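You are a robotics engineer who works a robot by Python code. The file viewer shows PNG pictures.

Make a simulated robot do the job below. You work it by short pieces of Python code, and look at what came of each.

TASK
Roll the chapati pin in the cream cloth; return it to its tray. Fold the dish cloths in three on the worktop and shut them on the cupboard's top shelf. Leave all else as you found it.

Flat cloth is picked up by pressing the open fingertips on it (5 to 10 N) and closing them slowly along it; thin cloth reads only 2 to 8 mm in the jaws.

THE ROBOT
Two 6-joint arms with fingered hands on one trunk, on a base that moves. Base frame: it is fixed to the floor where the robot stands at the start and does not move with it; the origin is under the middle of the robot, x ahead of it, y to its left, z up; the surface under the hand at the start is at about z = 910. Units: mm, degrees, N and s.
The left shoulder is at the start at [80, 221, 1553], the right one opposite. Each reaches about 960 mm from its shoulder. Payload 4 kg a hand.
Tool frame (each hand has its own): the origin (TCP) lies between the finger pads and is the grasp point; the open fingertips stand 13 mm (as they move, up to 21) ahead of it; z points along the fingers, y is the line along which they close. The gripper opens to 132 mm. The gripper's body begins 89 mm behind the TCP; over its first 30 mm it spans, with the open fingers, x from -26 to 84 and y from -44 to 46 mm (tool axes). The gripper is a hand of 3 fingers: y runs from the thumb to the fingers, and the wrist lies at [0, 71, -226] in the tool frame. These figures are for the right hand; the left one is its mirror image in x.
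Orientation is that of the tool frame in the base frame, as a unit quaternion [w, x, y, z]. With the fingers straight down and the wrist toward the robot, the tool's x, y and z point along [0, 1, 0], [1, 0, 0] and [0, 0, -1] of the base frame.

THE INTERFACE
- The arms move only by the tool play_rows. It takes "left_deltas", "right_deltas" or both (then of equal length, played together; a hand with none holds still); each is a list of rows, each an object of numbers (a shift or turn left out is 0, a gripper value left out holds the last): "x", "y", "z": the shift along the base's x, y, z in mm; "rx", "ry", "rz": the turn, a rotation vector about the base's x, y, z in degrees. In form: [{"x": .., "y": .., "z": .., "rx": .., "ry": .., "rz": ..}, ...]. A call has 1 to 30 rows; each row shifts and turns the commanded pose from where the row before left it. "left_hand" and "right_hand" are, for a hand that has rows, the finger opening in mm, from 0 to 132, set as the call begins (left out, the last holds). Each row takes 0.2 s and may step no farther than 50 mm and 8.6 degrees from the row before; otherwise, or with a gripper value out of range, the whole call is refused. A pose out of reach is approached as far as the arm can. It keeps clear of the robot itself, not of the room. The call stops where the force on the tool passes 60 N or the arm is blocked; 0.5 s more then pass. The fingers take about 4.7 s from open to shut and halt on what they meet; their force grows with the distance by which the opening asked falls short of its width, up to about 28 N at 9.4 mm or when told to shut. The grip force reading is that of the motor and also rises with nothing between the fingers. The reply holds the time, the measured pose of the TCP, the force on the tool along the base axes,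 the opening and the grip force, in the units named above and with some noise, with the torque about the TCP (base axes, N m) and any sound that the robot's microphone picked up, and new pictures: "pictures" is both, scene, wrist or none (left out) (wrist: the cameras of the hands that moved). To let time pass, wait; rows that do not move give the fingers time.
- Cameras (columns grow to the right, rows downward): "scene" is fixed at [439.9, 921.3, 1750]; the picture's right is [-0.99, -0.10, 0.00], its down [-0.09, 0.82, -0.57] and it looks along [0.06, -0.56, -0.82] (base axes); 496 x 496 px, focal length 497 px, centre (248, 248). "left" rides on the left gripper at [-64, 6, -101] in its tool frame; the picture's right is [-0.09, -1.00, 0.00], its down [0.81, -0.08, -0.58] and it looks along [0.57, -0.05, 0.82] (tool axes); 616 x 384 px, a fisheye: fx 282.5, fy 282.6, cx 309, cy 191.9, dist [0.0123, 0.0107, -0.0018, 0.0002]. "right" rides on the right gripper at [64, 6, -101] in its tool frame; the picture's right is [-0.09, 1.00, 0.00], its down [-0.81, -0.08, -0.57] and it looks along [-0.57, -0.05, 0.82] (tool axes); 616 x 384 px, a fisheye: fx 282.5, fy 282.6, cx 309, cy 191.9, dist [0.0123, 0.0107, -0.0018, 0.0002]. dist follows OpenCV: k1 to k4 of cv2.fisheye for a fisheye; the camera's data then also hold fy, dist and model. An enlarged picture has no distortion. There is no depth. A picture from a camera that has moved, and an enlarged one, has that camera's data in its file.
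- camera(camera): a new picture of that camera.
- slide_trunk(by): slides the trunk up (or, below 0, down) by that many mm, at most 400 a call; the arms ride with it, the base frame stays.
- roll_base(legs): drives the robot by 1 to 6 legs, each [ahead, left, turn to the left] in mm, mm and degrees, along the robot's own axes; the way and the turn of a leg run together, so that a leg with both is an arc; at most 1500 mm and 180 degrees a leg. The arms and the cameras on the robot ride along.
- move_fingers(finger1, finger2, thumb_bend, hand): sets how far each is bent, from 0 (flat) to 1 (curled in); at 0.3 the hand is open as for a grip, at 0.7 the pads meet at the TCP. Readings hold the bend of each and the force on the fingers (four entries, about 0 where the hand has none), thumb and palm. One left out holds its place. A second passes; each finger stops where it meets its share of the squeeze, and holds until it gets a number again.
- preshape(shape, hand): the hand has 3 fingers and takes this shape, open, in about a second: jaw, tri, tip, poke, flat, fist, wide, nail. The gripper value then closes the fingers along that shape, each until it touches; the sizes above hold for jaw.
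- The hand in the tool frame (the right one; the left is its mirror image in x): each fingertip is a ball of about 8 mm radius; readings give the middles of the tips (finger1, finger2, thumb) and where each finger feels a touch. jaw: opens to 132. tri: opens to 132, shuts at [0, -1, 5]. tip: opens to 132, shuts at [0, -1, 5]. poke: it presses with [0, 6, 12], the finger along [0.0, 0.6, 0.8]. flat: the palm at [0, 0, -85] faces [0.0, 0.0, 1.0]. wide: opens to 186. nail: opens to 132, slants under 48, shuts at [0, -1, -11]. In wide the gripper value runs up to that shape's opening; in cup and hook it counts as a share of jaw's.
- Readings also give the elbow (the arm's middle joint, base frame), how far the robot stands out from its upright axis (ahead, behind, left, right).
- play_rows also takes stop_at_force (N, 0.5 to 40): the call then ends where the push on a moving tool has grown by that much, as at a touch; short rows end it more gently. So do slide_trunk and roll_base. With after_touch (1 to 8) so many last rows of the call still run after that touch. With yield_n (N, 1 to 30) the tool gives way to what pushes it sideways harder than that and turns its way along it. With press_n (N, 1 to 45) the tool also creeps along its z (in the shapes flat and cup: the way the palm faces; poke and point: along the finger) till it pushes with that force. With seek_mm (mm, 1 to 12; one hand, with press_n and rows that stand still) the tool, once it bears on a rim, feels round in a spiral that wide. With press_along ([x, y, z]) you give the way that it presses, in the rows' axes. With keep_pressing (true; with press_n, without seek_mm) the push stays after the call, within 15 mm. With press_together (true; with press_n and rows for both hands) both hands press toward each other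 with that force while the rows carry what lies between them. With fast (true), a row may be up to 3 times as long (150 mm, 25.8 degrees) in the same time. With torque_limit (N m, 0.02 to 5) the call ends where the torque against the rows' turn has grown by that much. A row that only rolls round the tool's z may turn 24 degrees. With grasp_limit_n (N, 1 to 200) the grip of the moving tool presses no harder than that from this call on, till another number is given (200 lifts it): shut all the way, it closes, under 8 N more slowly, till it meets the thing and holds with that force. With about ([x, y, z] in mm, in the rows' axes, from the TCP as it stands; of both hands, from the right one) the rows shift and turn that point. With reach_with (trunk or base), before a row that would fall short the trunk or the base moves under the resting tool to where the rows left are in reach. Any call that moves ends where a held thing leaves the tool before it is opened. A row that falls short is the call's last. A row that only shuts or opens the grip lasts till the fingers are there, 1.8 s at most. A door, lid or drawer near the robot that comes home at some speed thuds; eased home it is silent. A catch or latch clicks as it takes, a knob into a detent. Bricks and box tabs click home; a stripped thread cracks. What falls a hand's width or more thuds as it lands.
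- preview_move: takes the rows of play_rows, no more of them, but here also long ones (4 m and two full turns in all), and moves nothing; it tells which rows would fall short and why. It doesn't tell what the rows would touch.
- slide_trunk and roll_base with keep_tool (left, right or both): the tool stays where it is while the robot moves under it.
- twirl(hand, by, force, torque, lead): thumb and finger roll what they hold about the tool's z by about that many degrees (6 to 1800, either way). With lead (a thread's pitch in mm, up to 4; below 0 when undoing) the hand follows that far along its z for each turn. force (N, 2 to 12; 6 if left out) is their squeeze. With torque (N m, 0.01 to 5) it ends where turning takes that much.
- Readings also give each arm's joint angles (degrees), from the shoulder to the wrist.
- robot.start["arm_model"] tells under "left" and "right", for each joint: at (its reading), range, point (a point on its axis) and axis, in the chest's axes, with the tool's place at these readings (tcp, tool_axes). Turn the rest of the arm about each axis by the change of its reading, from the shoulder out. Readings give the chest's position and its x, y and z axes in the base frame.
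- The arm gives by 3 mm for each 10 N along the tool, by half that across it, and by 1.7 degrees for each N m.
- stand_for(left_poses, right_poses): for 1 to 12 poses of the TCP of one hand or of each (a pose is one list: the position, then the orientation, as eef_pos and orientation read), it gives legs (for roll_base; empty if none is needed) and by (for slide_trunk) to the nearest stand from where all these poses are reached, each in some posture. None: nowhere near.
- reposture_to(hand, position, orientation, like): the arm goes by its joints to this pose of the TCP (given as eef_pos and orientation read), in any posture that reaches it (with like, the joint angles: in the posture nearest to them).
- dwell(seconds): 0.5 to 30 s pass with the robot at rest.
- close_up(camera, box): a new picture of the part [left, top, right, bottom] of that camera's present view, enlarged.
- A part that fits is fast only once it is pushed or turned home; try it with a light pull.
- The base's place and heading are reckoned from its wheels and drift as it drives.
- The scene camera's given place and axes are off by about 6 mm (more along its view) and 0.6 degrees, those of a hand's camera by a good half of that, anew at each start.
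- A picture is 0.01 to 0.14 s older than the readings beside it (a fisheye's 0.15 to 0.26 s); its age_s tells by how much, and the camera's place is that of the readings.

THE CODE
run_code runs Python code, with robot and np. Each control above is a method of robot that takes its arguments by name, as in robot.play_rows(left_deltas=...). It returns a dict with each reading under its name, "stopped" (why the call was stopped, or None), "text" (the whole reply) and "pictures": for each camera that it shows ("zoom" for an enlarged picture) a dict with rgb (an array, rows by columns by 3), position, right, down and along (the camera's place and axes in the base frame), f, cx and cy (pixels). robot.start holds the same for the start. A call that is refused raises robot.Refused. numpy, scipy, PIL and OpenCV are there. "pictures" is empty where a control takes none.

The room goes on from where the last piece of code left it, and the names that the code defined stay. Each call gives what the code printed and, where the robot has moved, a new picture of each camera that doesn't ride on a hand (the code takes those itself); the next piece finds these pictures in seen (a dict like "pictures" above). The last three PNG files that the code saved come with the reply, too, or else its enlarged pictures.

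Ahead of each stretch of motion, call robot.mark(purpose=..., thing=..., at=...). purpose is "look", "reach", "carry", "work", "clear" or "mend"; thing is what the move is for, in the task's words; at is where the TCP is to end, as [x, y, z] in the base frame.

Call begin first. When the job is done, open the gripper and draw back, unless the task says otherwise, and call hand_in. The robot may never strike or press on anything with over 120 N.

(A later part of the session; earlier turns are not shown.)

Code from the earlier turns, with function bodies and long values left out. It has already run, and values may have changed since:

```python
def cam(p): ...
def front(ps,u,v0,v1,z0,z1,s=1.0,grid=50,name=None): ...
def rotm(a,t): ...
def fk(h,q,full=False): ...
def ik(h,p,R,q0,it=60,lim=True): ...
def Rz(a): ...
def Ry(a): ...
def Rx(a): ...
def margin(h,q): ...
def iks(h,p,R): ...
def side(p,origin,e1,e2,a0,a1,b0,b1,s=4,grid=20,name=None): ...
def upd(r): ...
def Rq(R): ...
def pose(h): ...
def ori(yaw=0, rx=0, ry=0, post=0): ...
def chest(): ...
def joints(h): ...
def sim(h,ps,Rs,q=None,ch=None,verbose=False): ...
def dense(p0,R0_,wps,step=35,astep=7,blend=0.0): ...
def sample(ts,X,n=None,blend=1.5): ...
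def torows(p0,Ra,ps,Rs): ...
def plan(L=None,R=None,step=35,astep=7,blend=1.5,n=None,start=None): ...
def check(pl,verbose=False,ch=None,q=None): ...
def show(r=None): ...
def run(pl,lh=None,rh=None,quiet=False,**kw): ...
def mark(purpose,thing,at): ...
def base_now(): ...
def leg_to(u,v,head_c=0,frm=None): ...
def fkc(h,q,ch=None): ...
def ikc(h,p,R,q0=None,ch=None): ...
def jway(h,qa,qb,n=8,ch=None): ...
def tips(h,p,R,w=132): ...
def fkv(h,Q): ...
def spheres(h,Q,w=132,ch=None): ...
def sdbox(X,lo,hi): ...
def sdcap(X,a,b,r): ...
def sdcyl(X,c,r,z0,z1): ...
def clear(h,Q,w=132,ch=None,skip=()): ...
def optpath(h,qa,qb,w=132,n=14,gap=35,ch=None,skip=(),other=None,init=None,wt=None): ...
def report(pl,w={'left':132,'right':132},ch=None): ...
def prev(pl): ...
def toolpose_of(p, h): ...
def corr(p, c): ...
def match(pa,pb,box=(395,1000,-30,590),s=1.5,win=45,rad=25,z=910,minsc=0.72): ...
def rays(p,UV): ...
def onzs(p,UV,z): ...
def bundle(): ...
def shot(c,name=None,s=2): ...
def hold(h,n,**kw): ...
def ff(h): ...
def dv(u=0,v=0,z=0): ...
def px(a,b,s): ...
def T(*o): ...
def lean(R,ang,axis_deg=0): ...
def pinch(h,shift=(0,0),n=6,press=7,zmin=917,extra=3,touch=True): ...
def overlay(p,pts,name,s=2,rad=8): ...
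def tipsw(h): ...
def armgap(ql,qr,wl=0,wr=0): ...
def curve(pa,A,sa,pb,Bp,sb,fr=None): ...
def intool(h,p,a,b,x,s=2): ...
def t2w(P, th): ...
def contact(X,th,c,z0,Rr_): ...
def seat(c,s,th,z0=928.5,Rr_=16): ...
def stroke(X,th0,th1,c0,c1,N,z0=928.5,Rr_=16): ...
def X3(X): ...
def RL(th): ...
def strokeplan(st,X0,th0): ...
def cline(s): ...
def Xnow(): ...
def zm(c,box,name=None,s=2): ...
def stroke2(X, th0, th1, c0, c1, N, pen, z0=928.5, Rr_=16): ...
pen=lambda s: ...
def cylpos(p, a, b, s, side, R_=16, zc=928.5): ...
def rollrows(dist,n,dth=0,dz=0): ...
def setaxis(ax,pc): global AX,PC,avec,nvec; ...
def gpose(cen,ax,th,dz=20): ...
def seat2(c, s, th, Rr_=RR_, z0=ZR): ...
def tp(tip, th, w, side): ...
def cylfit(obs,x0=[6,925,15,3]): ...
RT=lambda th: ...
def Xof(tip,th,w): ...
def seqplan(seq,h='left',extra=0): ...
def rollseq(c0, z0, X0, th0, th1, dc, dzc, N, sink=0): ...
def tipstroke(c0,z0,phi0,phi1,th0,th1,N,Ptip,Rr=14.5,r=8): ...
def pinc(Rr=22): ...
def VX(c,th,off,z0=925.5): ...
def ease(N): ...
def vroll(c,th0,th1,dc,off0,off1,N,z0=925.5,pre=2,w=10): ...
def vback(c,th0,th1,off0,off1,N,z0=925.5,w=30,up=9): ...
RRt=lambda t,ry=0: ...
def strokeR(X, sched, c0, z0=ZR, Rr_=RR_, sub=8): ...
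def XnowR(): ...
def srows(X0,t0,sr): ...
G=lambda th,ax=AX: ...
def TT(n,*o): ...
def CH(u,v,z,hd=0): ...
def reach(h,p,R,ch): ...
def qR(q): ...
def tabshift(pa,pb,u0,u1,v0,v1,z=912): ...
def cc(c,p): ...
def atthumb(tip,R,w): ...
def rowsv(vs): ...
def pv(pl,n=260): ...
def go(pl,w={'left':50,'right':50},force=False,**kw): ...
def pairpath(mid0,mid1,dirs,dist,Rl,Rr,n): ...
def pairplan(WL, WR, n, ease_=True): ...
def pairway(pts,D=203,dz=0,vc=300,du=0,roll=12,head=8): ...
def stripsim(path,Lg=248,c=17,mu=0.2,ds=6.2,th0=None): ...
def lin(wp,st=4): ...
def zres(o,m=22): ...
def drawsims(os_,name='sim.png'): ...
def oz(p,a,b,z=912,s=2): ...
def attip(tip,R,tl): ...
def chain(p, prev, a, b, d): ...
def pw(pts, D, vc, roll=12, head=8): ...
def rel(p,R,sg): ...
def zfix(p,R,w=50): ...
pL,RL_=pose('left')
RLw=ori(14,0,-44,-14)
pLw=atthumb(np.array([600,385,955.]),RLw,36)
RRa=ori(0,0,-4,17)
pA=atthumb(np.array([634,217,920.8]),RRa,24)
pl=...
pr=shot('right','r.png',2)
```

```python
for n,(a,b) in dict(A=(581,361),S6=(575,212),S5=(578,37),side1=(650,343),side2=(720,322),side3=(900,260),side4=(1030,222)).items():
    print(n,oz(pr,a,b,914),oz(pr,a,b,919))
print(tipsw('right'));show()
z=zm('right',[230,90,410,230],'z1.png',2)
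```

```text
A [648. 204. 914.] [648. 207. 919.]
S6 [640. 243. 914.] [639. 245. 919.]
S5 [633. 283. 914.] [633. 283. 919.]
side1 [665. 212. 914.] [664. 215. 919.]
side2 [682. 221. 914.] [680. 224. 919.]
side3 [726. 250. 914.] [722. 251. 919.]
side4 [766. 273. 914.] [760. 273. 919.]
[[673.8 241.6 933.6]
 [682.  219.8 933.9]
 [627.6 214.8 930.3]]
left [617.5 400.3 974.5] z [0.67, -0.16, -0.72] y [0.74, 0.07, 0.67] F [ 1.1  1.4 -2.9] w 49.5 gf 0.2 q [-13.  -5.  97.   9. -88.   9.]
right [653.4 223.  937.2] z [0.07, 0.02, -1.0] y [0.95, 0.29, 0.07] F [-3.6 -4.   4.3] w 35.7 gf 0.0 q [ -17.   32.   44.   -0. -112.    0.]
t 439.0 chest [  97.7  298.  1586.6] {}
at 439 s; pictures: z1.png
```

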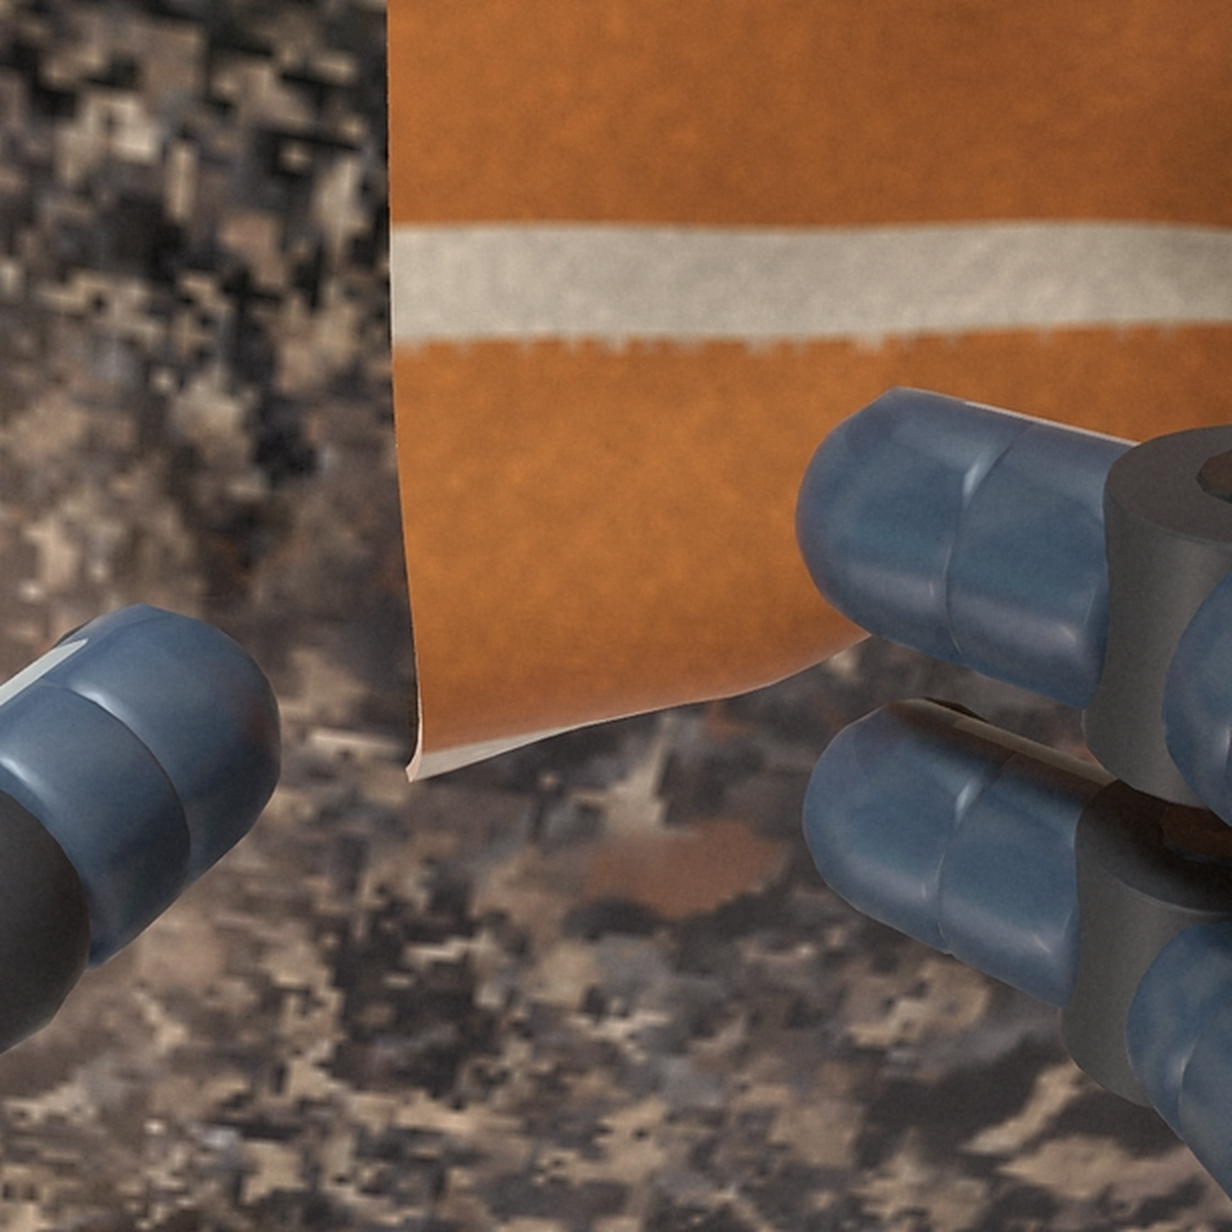

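```python
RA=ori(0,0,-4,17)
pA=atthumb((633.5,221.5,920.8),RA,24);print(pA)
mark('reach','orange dish cloth, near right corner',pA)
pl=plan(R=[(pA+[0,0,4],RA,4),(pA+[0,0,-2],RA,2.5)])
r=go(pl,w={'left':50,'right':24},rh=24,stop_at_force=4)
show(r);ff('right');print(tipsw('right'))
z=zm('right',[230,90,410,230],'z1.png',2)
```

```text
[653.3 227.5 926.2]
right rows 6 maxerr 0.1 margin [ 89.  89.  33. 164.   5. 171.] qend [ -18.   35.   35.    0. -107.    1.] dq 2 minelbow z 1294 minwrist z 1154
right {'counter': 0, 'wall': 240, 'wok': 166, 'wokh': 342, 'wokl': 217, 'hob': 233, 'tray': 175}
arm-arm 70 (np.int64(1), np.int64(6), np.int64(6))
STOPPED stopped in row 6 (right hand): the force on the tool changed by as much as was asked; the commanded pose now lies on the row's line, as far along as the tool got
left [617.8 400.3 974.2] z [0.67, -0.16, -0.72] y [0.74, 0.07, 0.67] F [ 1.6  1.3 -2.8] w 49.5 gf 0.1 q [-13.  -5.  97.   9. -88.  10.]
right [654.6 228.  926. ] z [0.06, 0.02, -1.0] y [0.95, 0.29, 0.07] F [-0.2  0.3  1.2] w 24.7 gf 0.0 q [ -18.   34.   38.    0. -108.    0.]
t 441.0 chest [  98.   297.9 1586.6] {}
STOPPED stopped in row 6 (right hand): the force on the tool changed by as much as was asked; the commanded pose now lies on the row's line, as far along as the tool got
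left [617.8 400.3 974.2] z [0.67, -0.16, -0.72] y [0.74, 0.07, 0.67] F [ 1.6  1.3 -2.8] w 49.5 gf 0.1 q [-13.  -5.  97.   9. -88.  10.]
right [654.6 228.  926. ] z [0.06, 0.02, -1.0] y [0.95, 0.29, 0.07] F [-0.2  0.3  1.2] w 24.7 gf 0.0 q [ -18.   34.   38.    0. -108.    0.]
t 441.0 chest [  98.   297.9 1586.6] {}
right ff [0.0, 0.1, 0.0, 0.1, 0.9, 0.1] tips [[12.2, 20.2, 5.2], [-12.2, 20.5, 5.4], [0.1, -21.3, 4.9]] bend [0.63, 0.63, 0.62]
[[670.6 245.7 922.2]
 [678.  222.5 921.9]
 [634.5 222.  919.7]]
at 441 s; pictures: scene, z1.png
```

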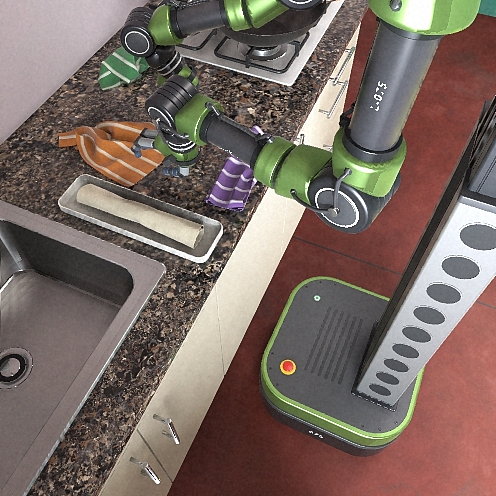

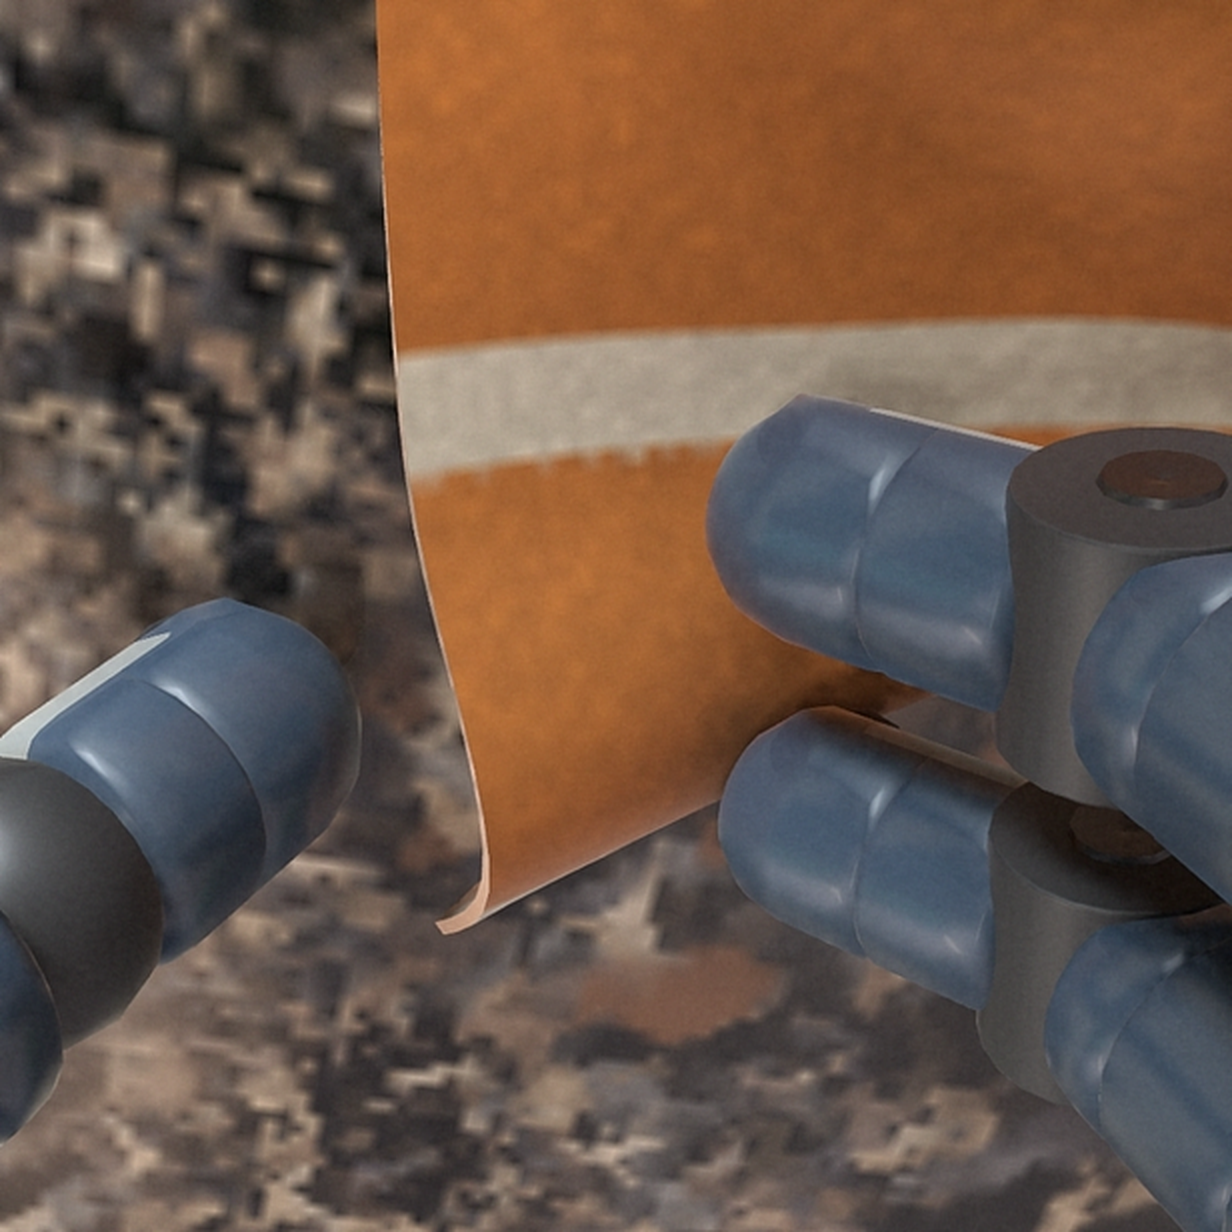

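```python
r=upd(robot.play_rows(right_deltas=[{}]*7,right_hand=0,press_n=5))
show(r);ff('right');print(tipsw('right'))
z=zm('right',[230,90,410,230],'z1.png',2)
```

```text
left [617.1 400.4 974.5] z [0.67, -0.16, -0.72] y [0.74, 0.07, 0.67] F [ 1.2  1.5 -3. ] w 49.5 gf 0.1 q [-13.  -5.  97.   9. -88.  10.]
right [654.5 228.4 925.3] z [0.07, 0.02, -1.0] y [0.95, 0.29, 0.07] F [0.1 0.6 4.1] w 0.0 gf 27.7 q [ -18.   34.   38.    0. -108.    0.]
t 443.6 chest [  97.   298.1 1586.7] {}
right ff [0.0, 0.0, 0.1, 0.0, 0.1, 0.0] tips [[11.5, 1.3, 5.0], [-12.1, 3.2, 4.4], [0.0, -5.6, 3.1]] bend [0.73, 0.72, 0.71]
[[652.7 239.9 920.4]
 [661.4 217.9 921.1]
 [649.4 226.9 921.8]]
at 444 s; pictures: scene, z1.png
```

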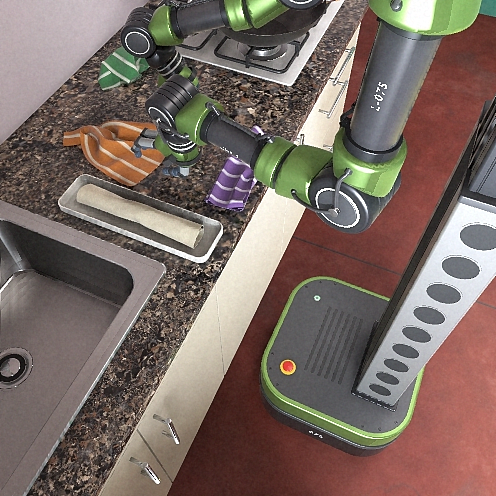

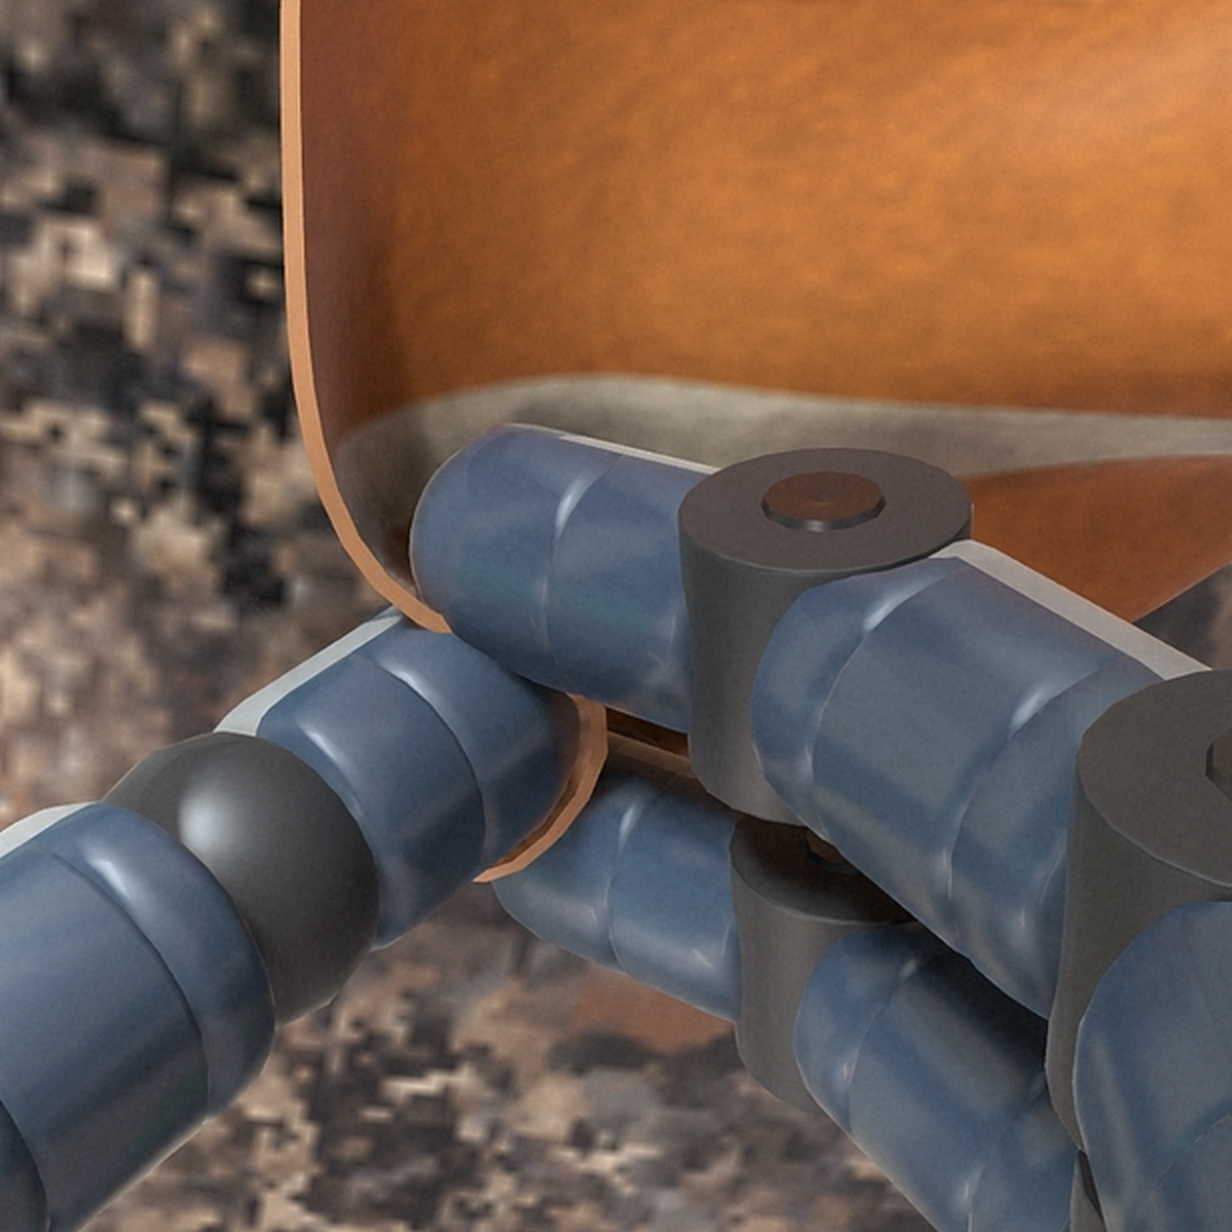

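```python
p,R=pose('right')
tgt=np.array([632,188,1000.])
mark('work','orange dish cloth: lift the near edge',tgt)
pl=plan(R=[(p+[-2,-3,14],ori(-2,0,-10,16),12),(np.array([643,208,970.]),ori(-8,0,-28,12),22),(tgt,ori(-12,0,-42,8),22)])
r=go(pl,w={'left':50,'right':0})
pr=shot('right','r.png',2);pl_=shot('left','l.png',2);ps=zm('scene',[20,70,240,240],'z1.png',2)
```

```text
right rows 8 maxerr 0.1 margin [ 90.  65.  39. 157.   5. 157.] qend [-13.  -1.  98.   7. -94.  15.] dq 13 minelbow z 1211 minwrist z 1161
right {'counter': 5, 'wall': 245, 'wok': 122, 'wokh': 303, 'wokl': 216, 'hob': 205, 'tray': 178}
arm-arm 60 (np.int64(3), np.int64(6), np.int64(6))
left [617.7 400.1 974.3] z [0.67, -0.16, -0.72] y [0.74, 0.07, 0.67] F [ 1.2  2.  -2.7] w 49.5 gf 0.0 q [-12.  -5.  97.   9. -88.   9.]
right [631.6 187.5 998.6] z [0.66, 0.09, -0.75] y [0.75, -0.11, 0.65] F [ 1.3 -1.  -4. ] w 0.0 gf 27.8 q [-13.  -2.  99.   8. -94.  15.]
t 445.8 chest [  96.8  297.5 1586.6] {}
at 446 s; pictures: scene, r.png, l.png, z1.png
```

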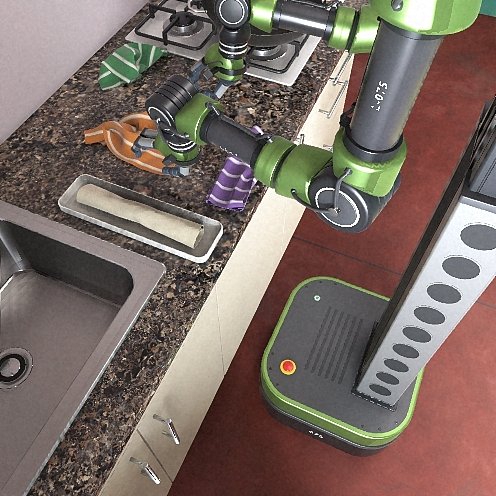

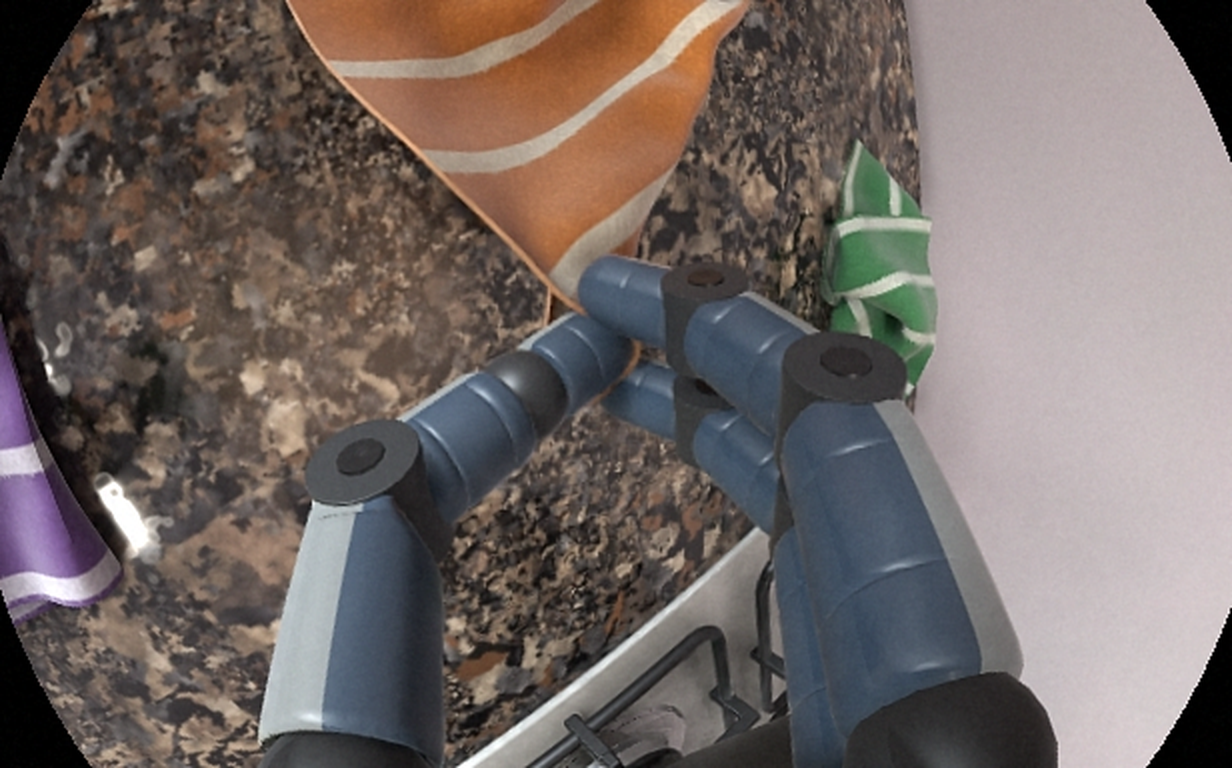

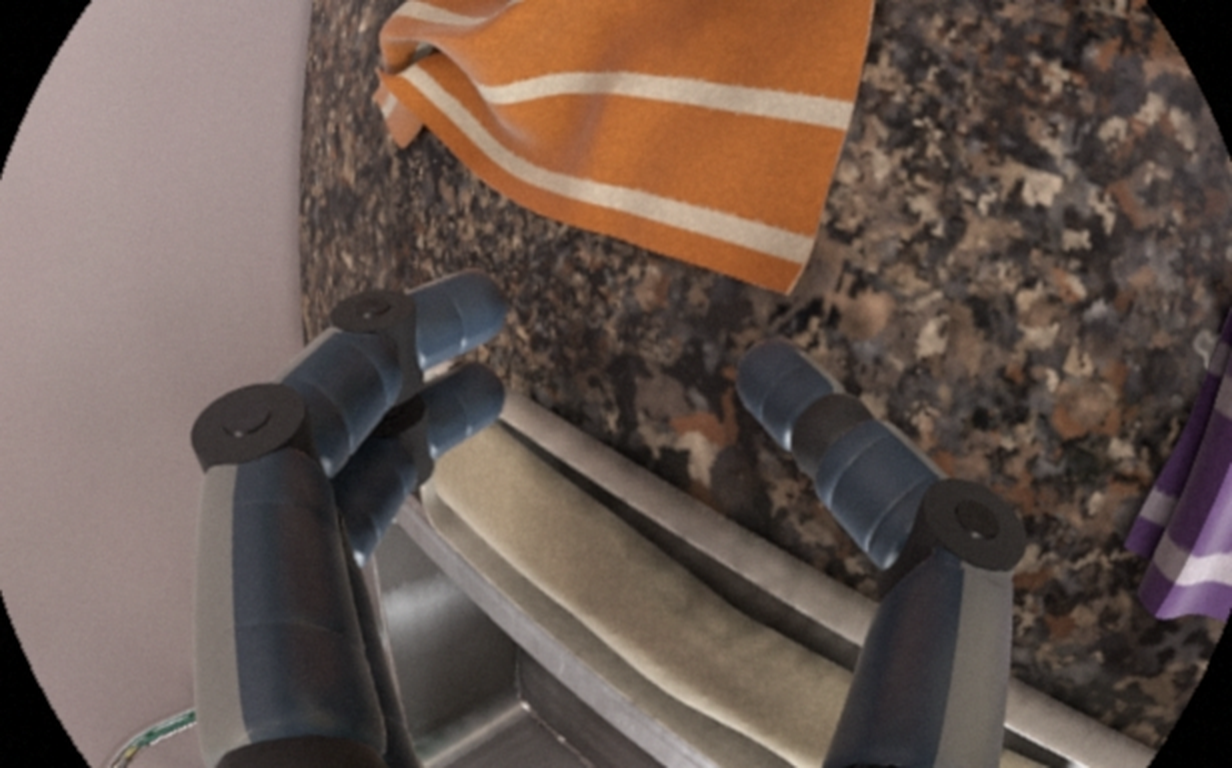

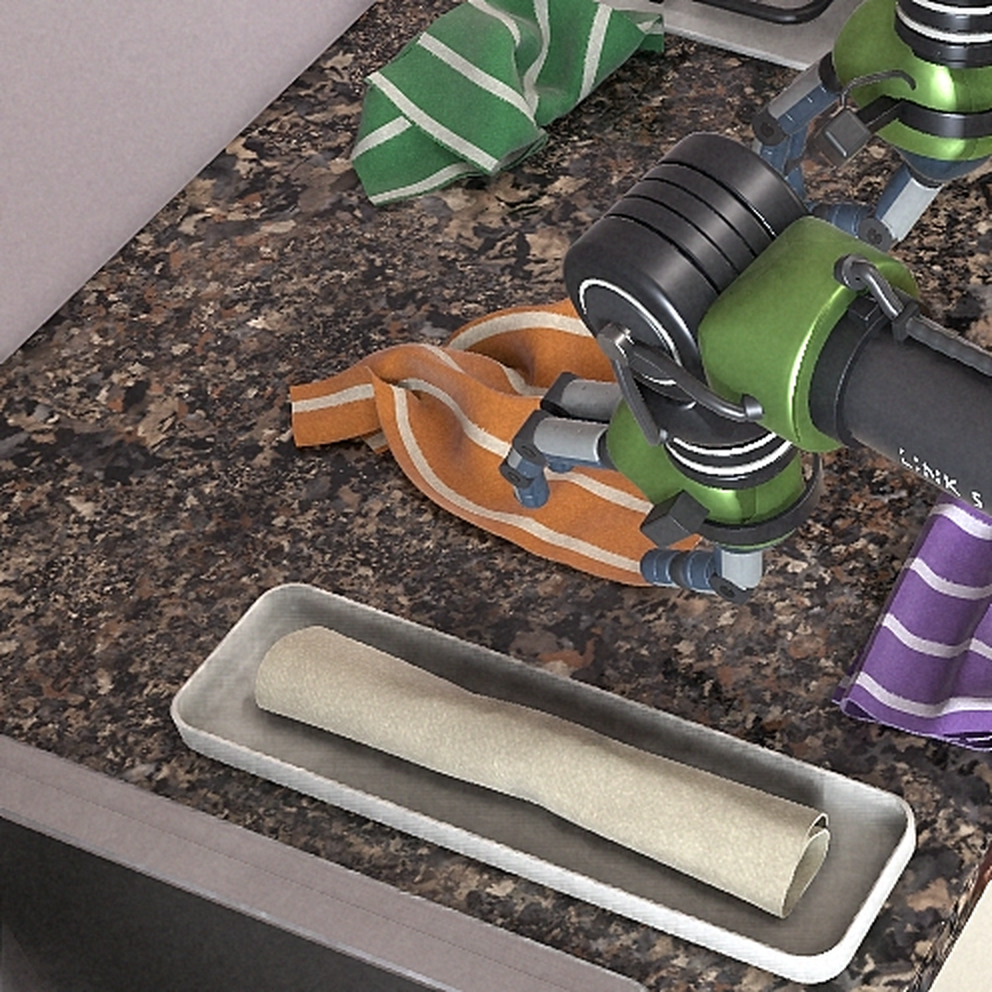

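```python
for z in (913,917,922,930):
    print(z,[oz(pl_,a,b,z).tolist() for a,b in ((790,292),(812,249),(850,113),(873,0))])
print(tipsw('right'))
for z in (940,950,960,970,980,990):
    print(z,[oz(pr,a,b,z).tolist() for a,b in ((555,275),(425,156),(335,68),(288,0))])
```

```text
913 [[609.0, 385.0, 913.0], [606.0, 371.0, 913.0], [604.0, 332.0, 913.0], [604.0, 300.0, 913.0]]
917 [[608.0, 384.0, 917.0], [604.0, 370.0, 917.0], [603.0, 333.0, 917.0], [602.0, 301.0, 917.0]]
922 [[606.0, 382.0, 922.0], [603.0, 370.0, 922.0], [601.0, 333.0, 922.0], [601.0, 303.0, 922.0]]
930 [[603.0, 381.0, 930.0], [600.0, 369.0, 930.0], [598.0, 334.0, 930.0], [598.0, 306.0, 930.0]]
[[635.5 200.  996.6]
 [634.6 176.4 994.7]
 [629.4 188.5 992.6]]
940 [[654.0, 188.0, 940.0], [625.0, 235.0, 940.0], [607.0, 264.0, 940.0], [600.0, 285.0, 940.0]]
950 [[648.0, 191.0, 950.0], [621.0, 235.0, 950.0], [605.0, 262.0, 950.0], [598.0, 282.0, 950.0]]
960 [[643.0, 195.0, 960.0], [617.0, 235.0, 960.0], [602.0, 261.0, 960.0], [596.0, 279.0, 960.0]]
970 [[637.0, 198.0, 970.0], [613.0, 235.0, 970.0], [600.0, 259.0, 970.0], [594.0, 276.0, 970.0]]
980 [[631.0, 202.0, 980.0], [610.0, 236.0, 980.0], [597.0, 257.0, 980.0], [592.0, 272.0, 980.0]]
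990 [[625.0, 205.0, 990.0], [606.0, 236.0, 990.0], [595.0, 256.0, 990.0], [590.0, 269.0, 990.0]]
at 446 s; pictures: none, as the robot has not moved
```

```python
for (pr_,hr,hl,vv) in [((632,188,1000),8,-14,283),((632,188,1000),8,-35,283),((632,188,1000),25,-30,283),((632,180,1030),20,-28,278)]:
    RL=ori(12,0,-44,hl);pL=atthumb((618,vv,921.5),RL,30)
    print('---',pr_,hr,hl,np.round(pL))
    pl=plan(L=[(pL+[-35,10,8],RL,30),(pL,RL,15)],R=[(np.array(pr_,float),ori(-12,0,-42,hr),20)])
    check(pl);report(pl,{'left':30,'right':0})
```

```text
--- (632, 188, 1000) 8 -14 [633. 284. 941.]
left rows 8 maxerr 0.1 margin [ 78.  62.  51. 155.  28. 149.] qend [-28.   5.  80.   7. -79.  22.] dq 4 minelbow z 1210 minwrist z 1151
right rows 8 maxerr 0.0 margin [ 94.  65.  49. 156.  21. 157.] qend [-13.  -1.  98.   7. -94.  15.] dq 0 minelbow z 1211 minwrist z 1213
left {'counter': 3, 'wall': 354, 'wok': 205, 'wokh': 431, 'wokl': 308, 'hob': 268, 'tray': 65}
right {'counter': 71, 'wall': 367, 'wok': 122, 'wokh': 303, 'wokl': 222, 'hob': 204, 'tray': 248}
arm-arm 10 (np.int64(7), np.int64(7), np.int64(6))
--- (632, 188, 1000) 8 -35 [632. 279. 941.]
left rows 8 maxerr 0.1 margin [ 83.  62.  51. 155.  27. 164.] qend [-23.   6.  79.   9. -82.  -4.] dq 3 minelbow z 1210 minwrist z 1151
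right rows 8 maxerr 0.0 margin [ 94.  65.  49. 156.  21. 157.] qend [-13.  -1.  98.   7. -94.  15.] dq 0 minelbow z 1211 minwrist z 1213
left {'counter': 3, 'wall': 352, 'wok': 230, 'wokh': 451, 'wokl': 315, 'hob': 291, 'tray': 66}
right {'counter': 71, 'wall': 367, 'wok': 122, 'wokh': 303, 'wokl': 222, 'hob': 204, 'tray': 248}
arm-arm 23 (np.int64(7), np.int64(6), np.int64(6))
--- (632, 188, 1000) 25 -30 [633. 280. 941.]
left rows 8 maxerr 0.1 margin [ 82.  62.  51. 155.  27. 163.] qend [-24.   5.  80.   8. -81.   2.] dq 3 minelbow z 1210 minwrist z 1151
right rows 8 maxerr 0.1 margin [ 94.  65.  49. 156.  19. 158.] qend [ -9.  -0.  97.   8. -96.  -6.] dq 4 minelbow z 1211 minwrist z 1213
left {'counter': 3, 'wall': 352, 'wok': 224, 'wokh': 445, 'wokl': 316, 'hob': 285, 'tray': 66}
right {'counter': 71, 'wall': 364, 'wok': 100, 'wokh': 292, 'wokl': 218, 'hob': 186, 'tray': 249}
arm-arm 27 (np.int64(6), np.int64(6), np.int64(6))
--- (632, 180, 1030) 20 -28 [633. 276. 941.]
left rows 8 maxerr 0.1 margin [ 81.  62.  51. 155.  28. 163.] qend [-25.   6.  79.   8. -81.   5.] dq 4 minelbow z 1210 minwrist z 1151
right rows 8 maxerr 0.1 margin [ 94.  65.  44. 156.  14. 158.] qend [  -9.   -1.  103.    8. -101.   -1.] dq 3 minelbow z 1211 minwrist z 1214
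left {'counter': 3, 'wall': 352, 'wok': 216, 'wokh': 438, 'wokl': 313, 'hob': 278, 'tray': 66}
right {'counter': 72, 'wall': 365, 'wok': 107, 'wokh': 296, 'wokl': 215, 'hob': 201, 'tray': 249}
arm-arm 31 (np.int64(7), np.int64(8), np.int64(6))
at 446 s; pictures: none, as the robot has not moved
```

```python
RL=ori(12,0,-44,-30);pL=atthumb((584,288,922),RL,30);print(pL)
mark('reach','orange dish cloth, near edge',pL)
p,R=pose('left')
pl=plan(L=[(np.array([585,345,968.]),ori(13,0,-44,-22),30),(pL+[-4,6,6],RL,20),(pL,RL,8)])
r=go(pl,w={'left':30,'right':0},lh=30)
pr=shot('right','r.png',2);pl_=shot('left','l.png',2);print(tipsw('left'))
```

```text
[598.8 285.2 941.1]
left rows 8 maxerr 0.1 margin [ 81.  60.  50. 155.  27. 163.] qend [-26.   0.  86.   8. -82.   4.] dq 3 minelbow z 1210 minwrist z 1152
left {'counter': 3, 'wall': 374, 'wok': 234, 'wokh': 444, 'wokl': 333, 'hob': 290, 'tray': 65}
arm-arm 37 (np.int64(6), np.int64(6), np.int64(6))
left [598.2 284.8 941.8] z [0.6, -0.35, -0.72] y [0.71, -0.17, 0.68] F [ 1.3  1.9 -3.2] w 28.9 gf 0.0 q [-26.  -0.  87.   8. -82.   4.]
right [631.4 187.3 998.6] z [0.66, 0.1, -0.74] y [0.75, -0.11, 0.65] F [ 1.  -0.8 -3.4] w 0.0 gf 28.2 q [-13.  -2.  99.   8. -94.  15.]
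t 447.8 chest [  96.7  297.  1586.6] {}
[[612.6 268.  955.1]
 [622.7 289.7 950.8]
 [583.2 287.4 921.9]]
at 448 s; pictures: scene, r.png, l.png
```

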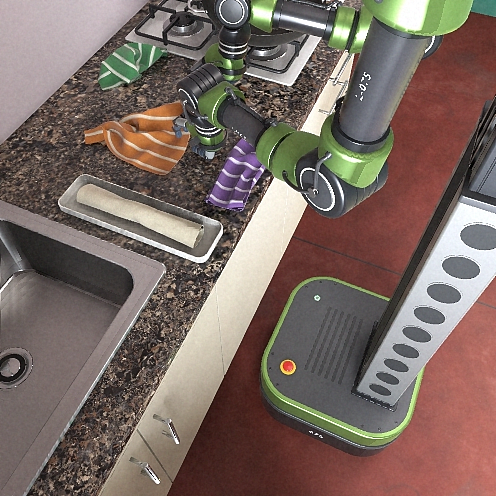

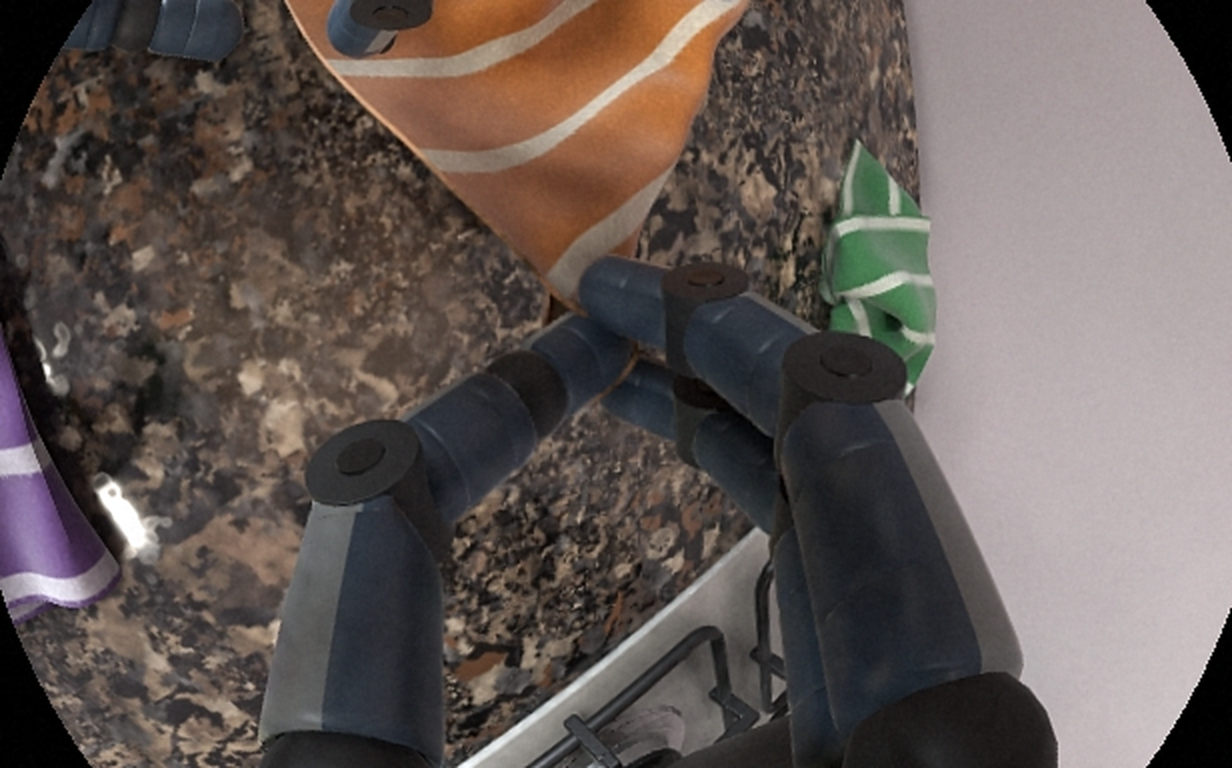

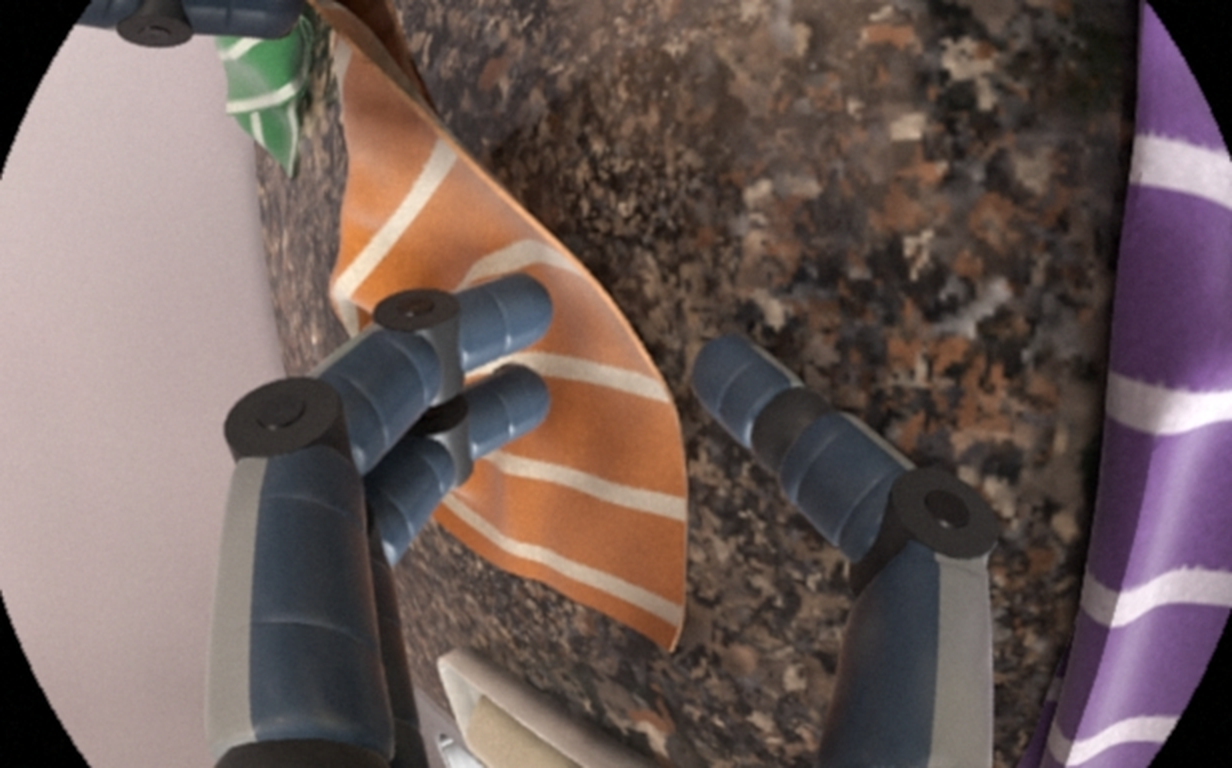

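```python
S5=TT('S5',(pr,423,156,2),(pl_,452,143,2))
S4=TT('S4',(pr,331,67,2),(pl_,585,268,2))
for x in chain(pl_,S4,670,392,38.7): print('S3',np.round(x,1))
for z in (913,917,922): print(z,oz(pl_,686,508,z),oz(pl_,683,615,z),oz(pl_,672,652,z))
z=zm('left',[220,90,400,270],'z1.png',2)
```

```text
S5 [614.1 234.3 965.8] [1. 1.]
S4 [606.  262.9 940.9] [1.4 1.4]
S3 [602.  294.6 919.1]
S3 [575.1 282.2 953.9]
913 [604. 330. 913.] [607. 370. 913.] [612. 388. 913.]
917 [601. 328. 917.] [603. 366. 917.] [609. 384. 917.]
922 [597. 324. 922.] [600. 361. 922.] [605. 378. 922.]
at 448 s; pictures: z1.png
```

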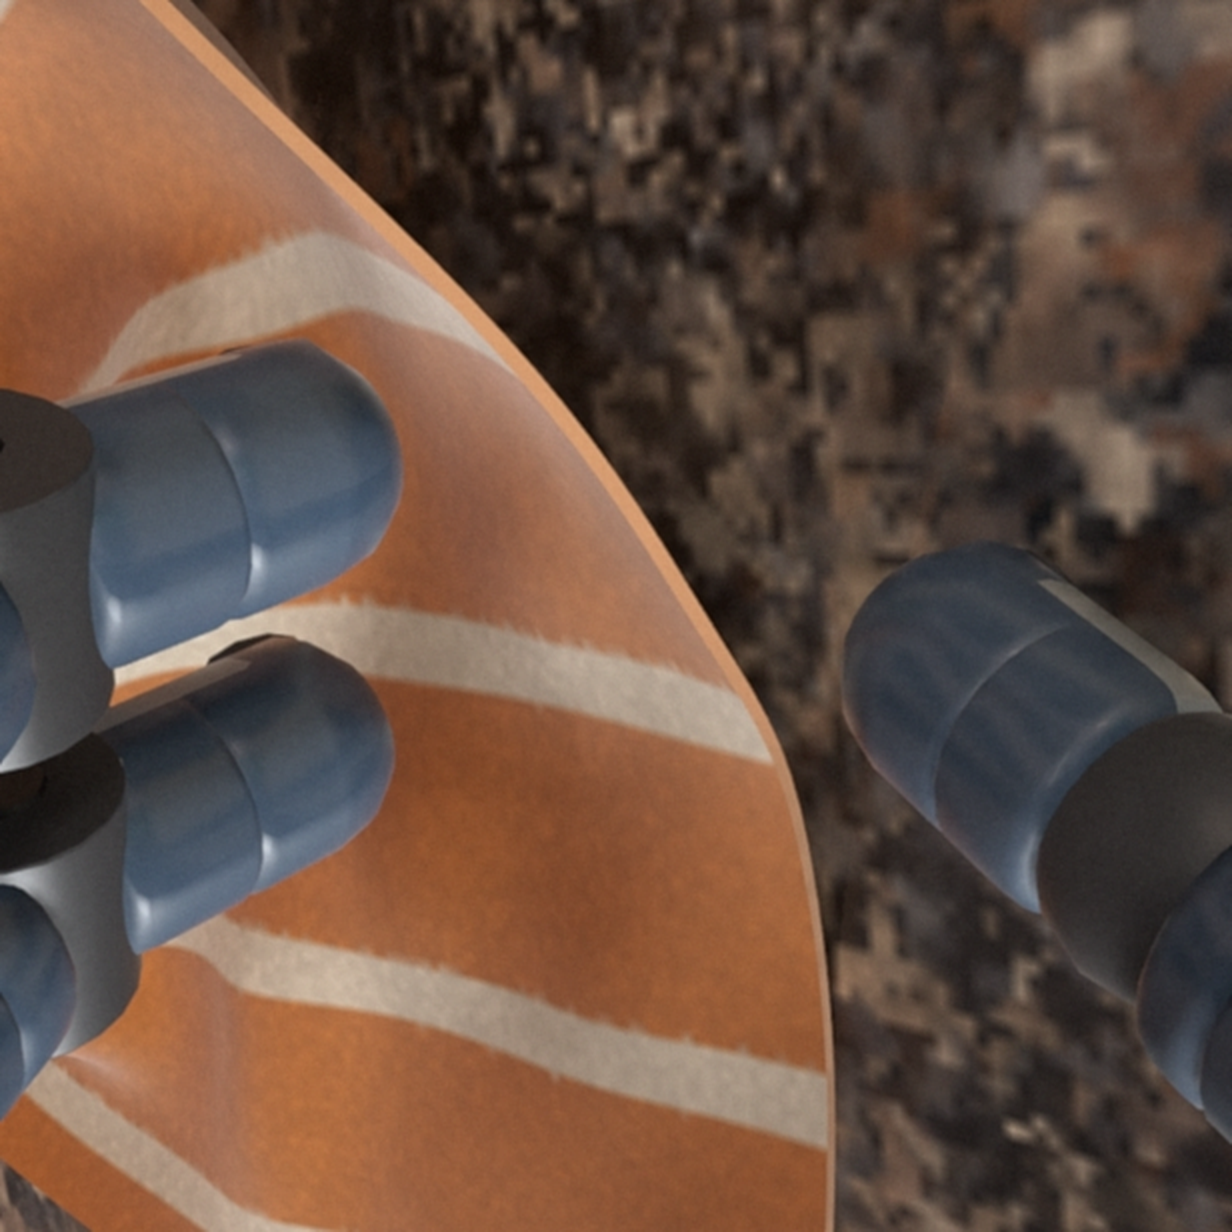

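```python
RL=ori(12,0,-44,-30);p1=atthumb((598,270,921.8),RL,26);p2=atthumb((619,269,922.5),RL,26)
mark('reach','orange dish cloth, near edge',p2)
pl=plan(L=[(p1,RL,10),(p2,RL,8)],R=[(np.array([630,190,1018.]),ori(-12,0,-44,16),6)])
r=go(pl,w={'left':26,'right':0},lh=26)
pr=shot('right','r.png',2);pl_=shot('left','l.png',2);print(tipsw('left'))
```

```text
left rows 7 maxerr 0.1 margin [ 80.  67.  61. 156.  33. 167.] qend [-26.   6.  79.   8. -81.   4.] dq 2 minelbow z 1213 minwrist z 1150
right rows 7 maxerr 0.1 margin [ 94.  64.  45. 156.  20. 158.] qend [-11.  -2. 102.   8. -95.   5.] dq 2 minelbow z 1210 minwrist z 1213
left {'counter': 3, 'wall': 354, 'wok': 210, 'wokh': 430, 'wokl': 306, 'hob': 272, 'tray': 119}
right {'counter': 72, 'wall': 368, 'wok': 117, 'wokh': 302, 'wokl': 222, 'hob': 203, 'tray': 249}
arm-arm 15 (np.int64(6), np.int64(8), np.int64(6))
left [632.4 267.  939.8] z [0.6, -0.35, -0.72] y [0.71, -0.17, 0.68] F [ 1.4  2.2 -3.5] w 25.8 gf 0.0 q [-26.   6.  79.   8. -81.   4.]
right [ 629.8  189.9 1017.6] z [0.67, 0.19, -0.72] y [0.74, -0.01, 0.68] F [ 1.  -0.9 -3.4] w 0.0 gf 28.2 q [-11.  -3. 102.   8. -96.   5.]
t 449.6 chest [  96.9  296.9 1586.6] {}
[[646.2 250.9 952.8]
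 [653.8 272.9 949. ]
 [618.8 268.8 922.6]]
at 450 s; pictures: scene, r.png, l.png
```

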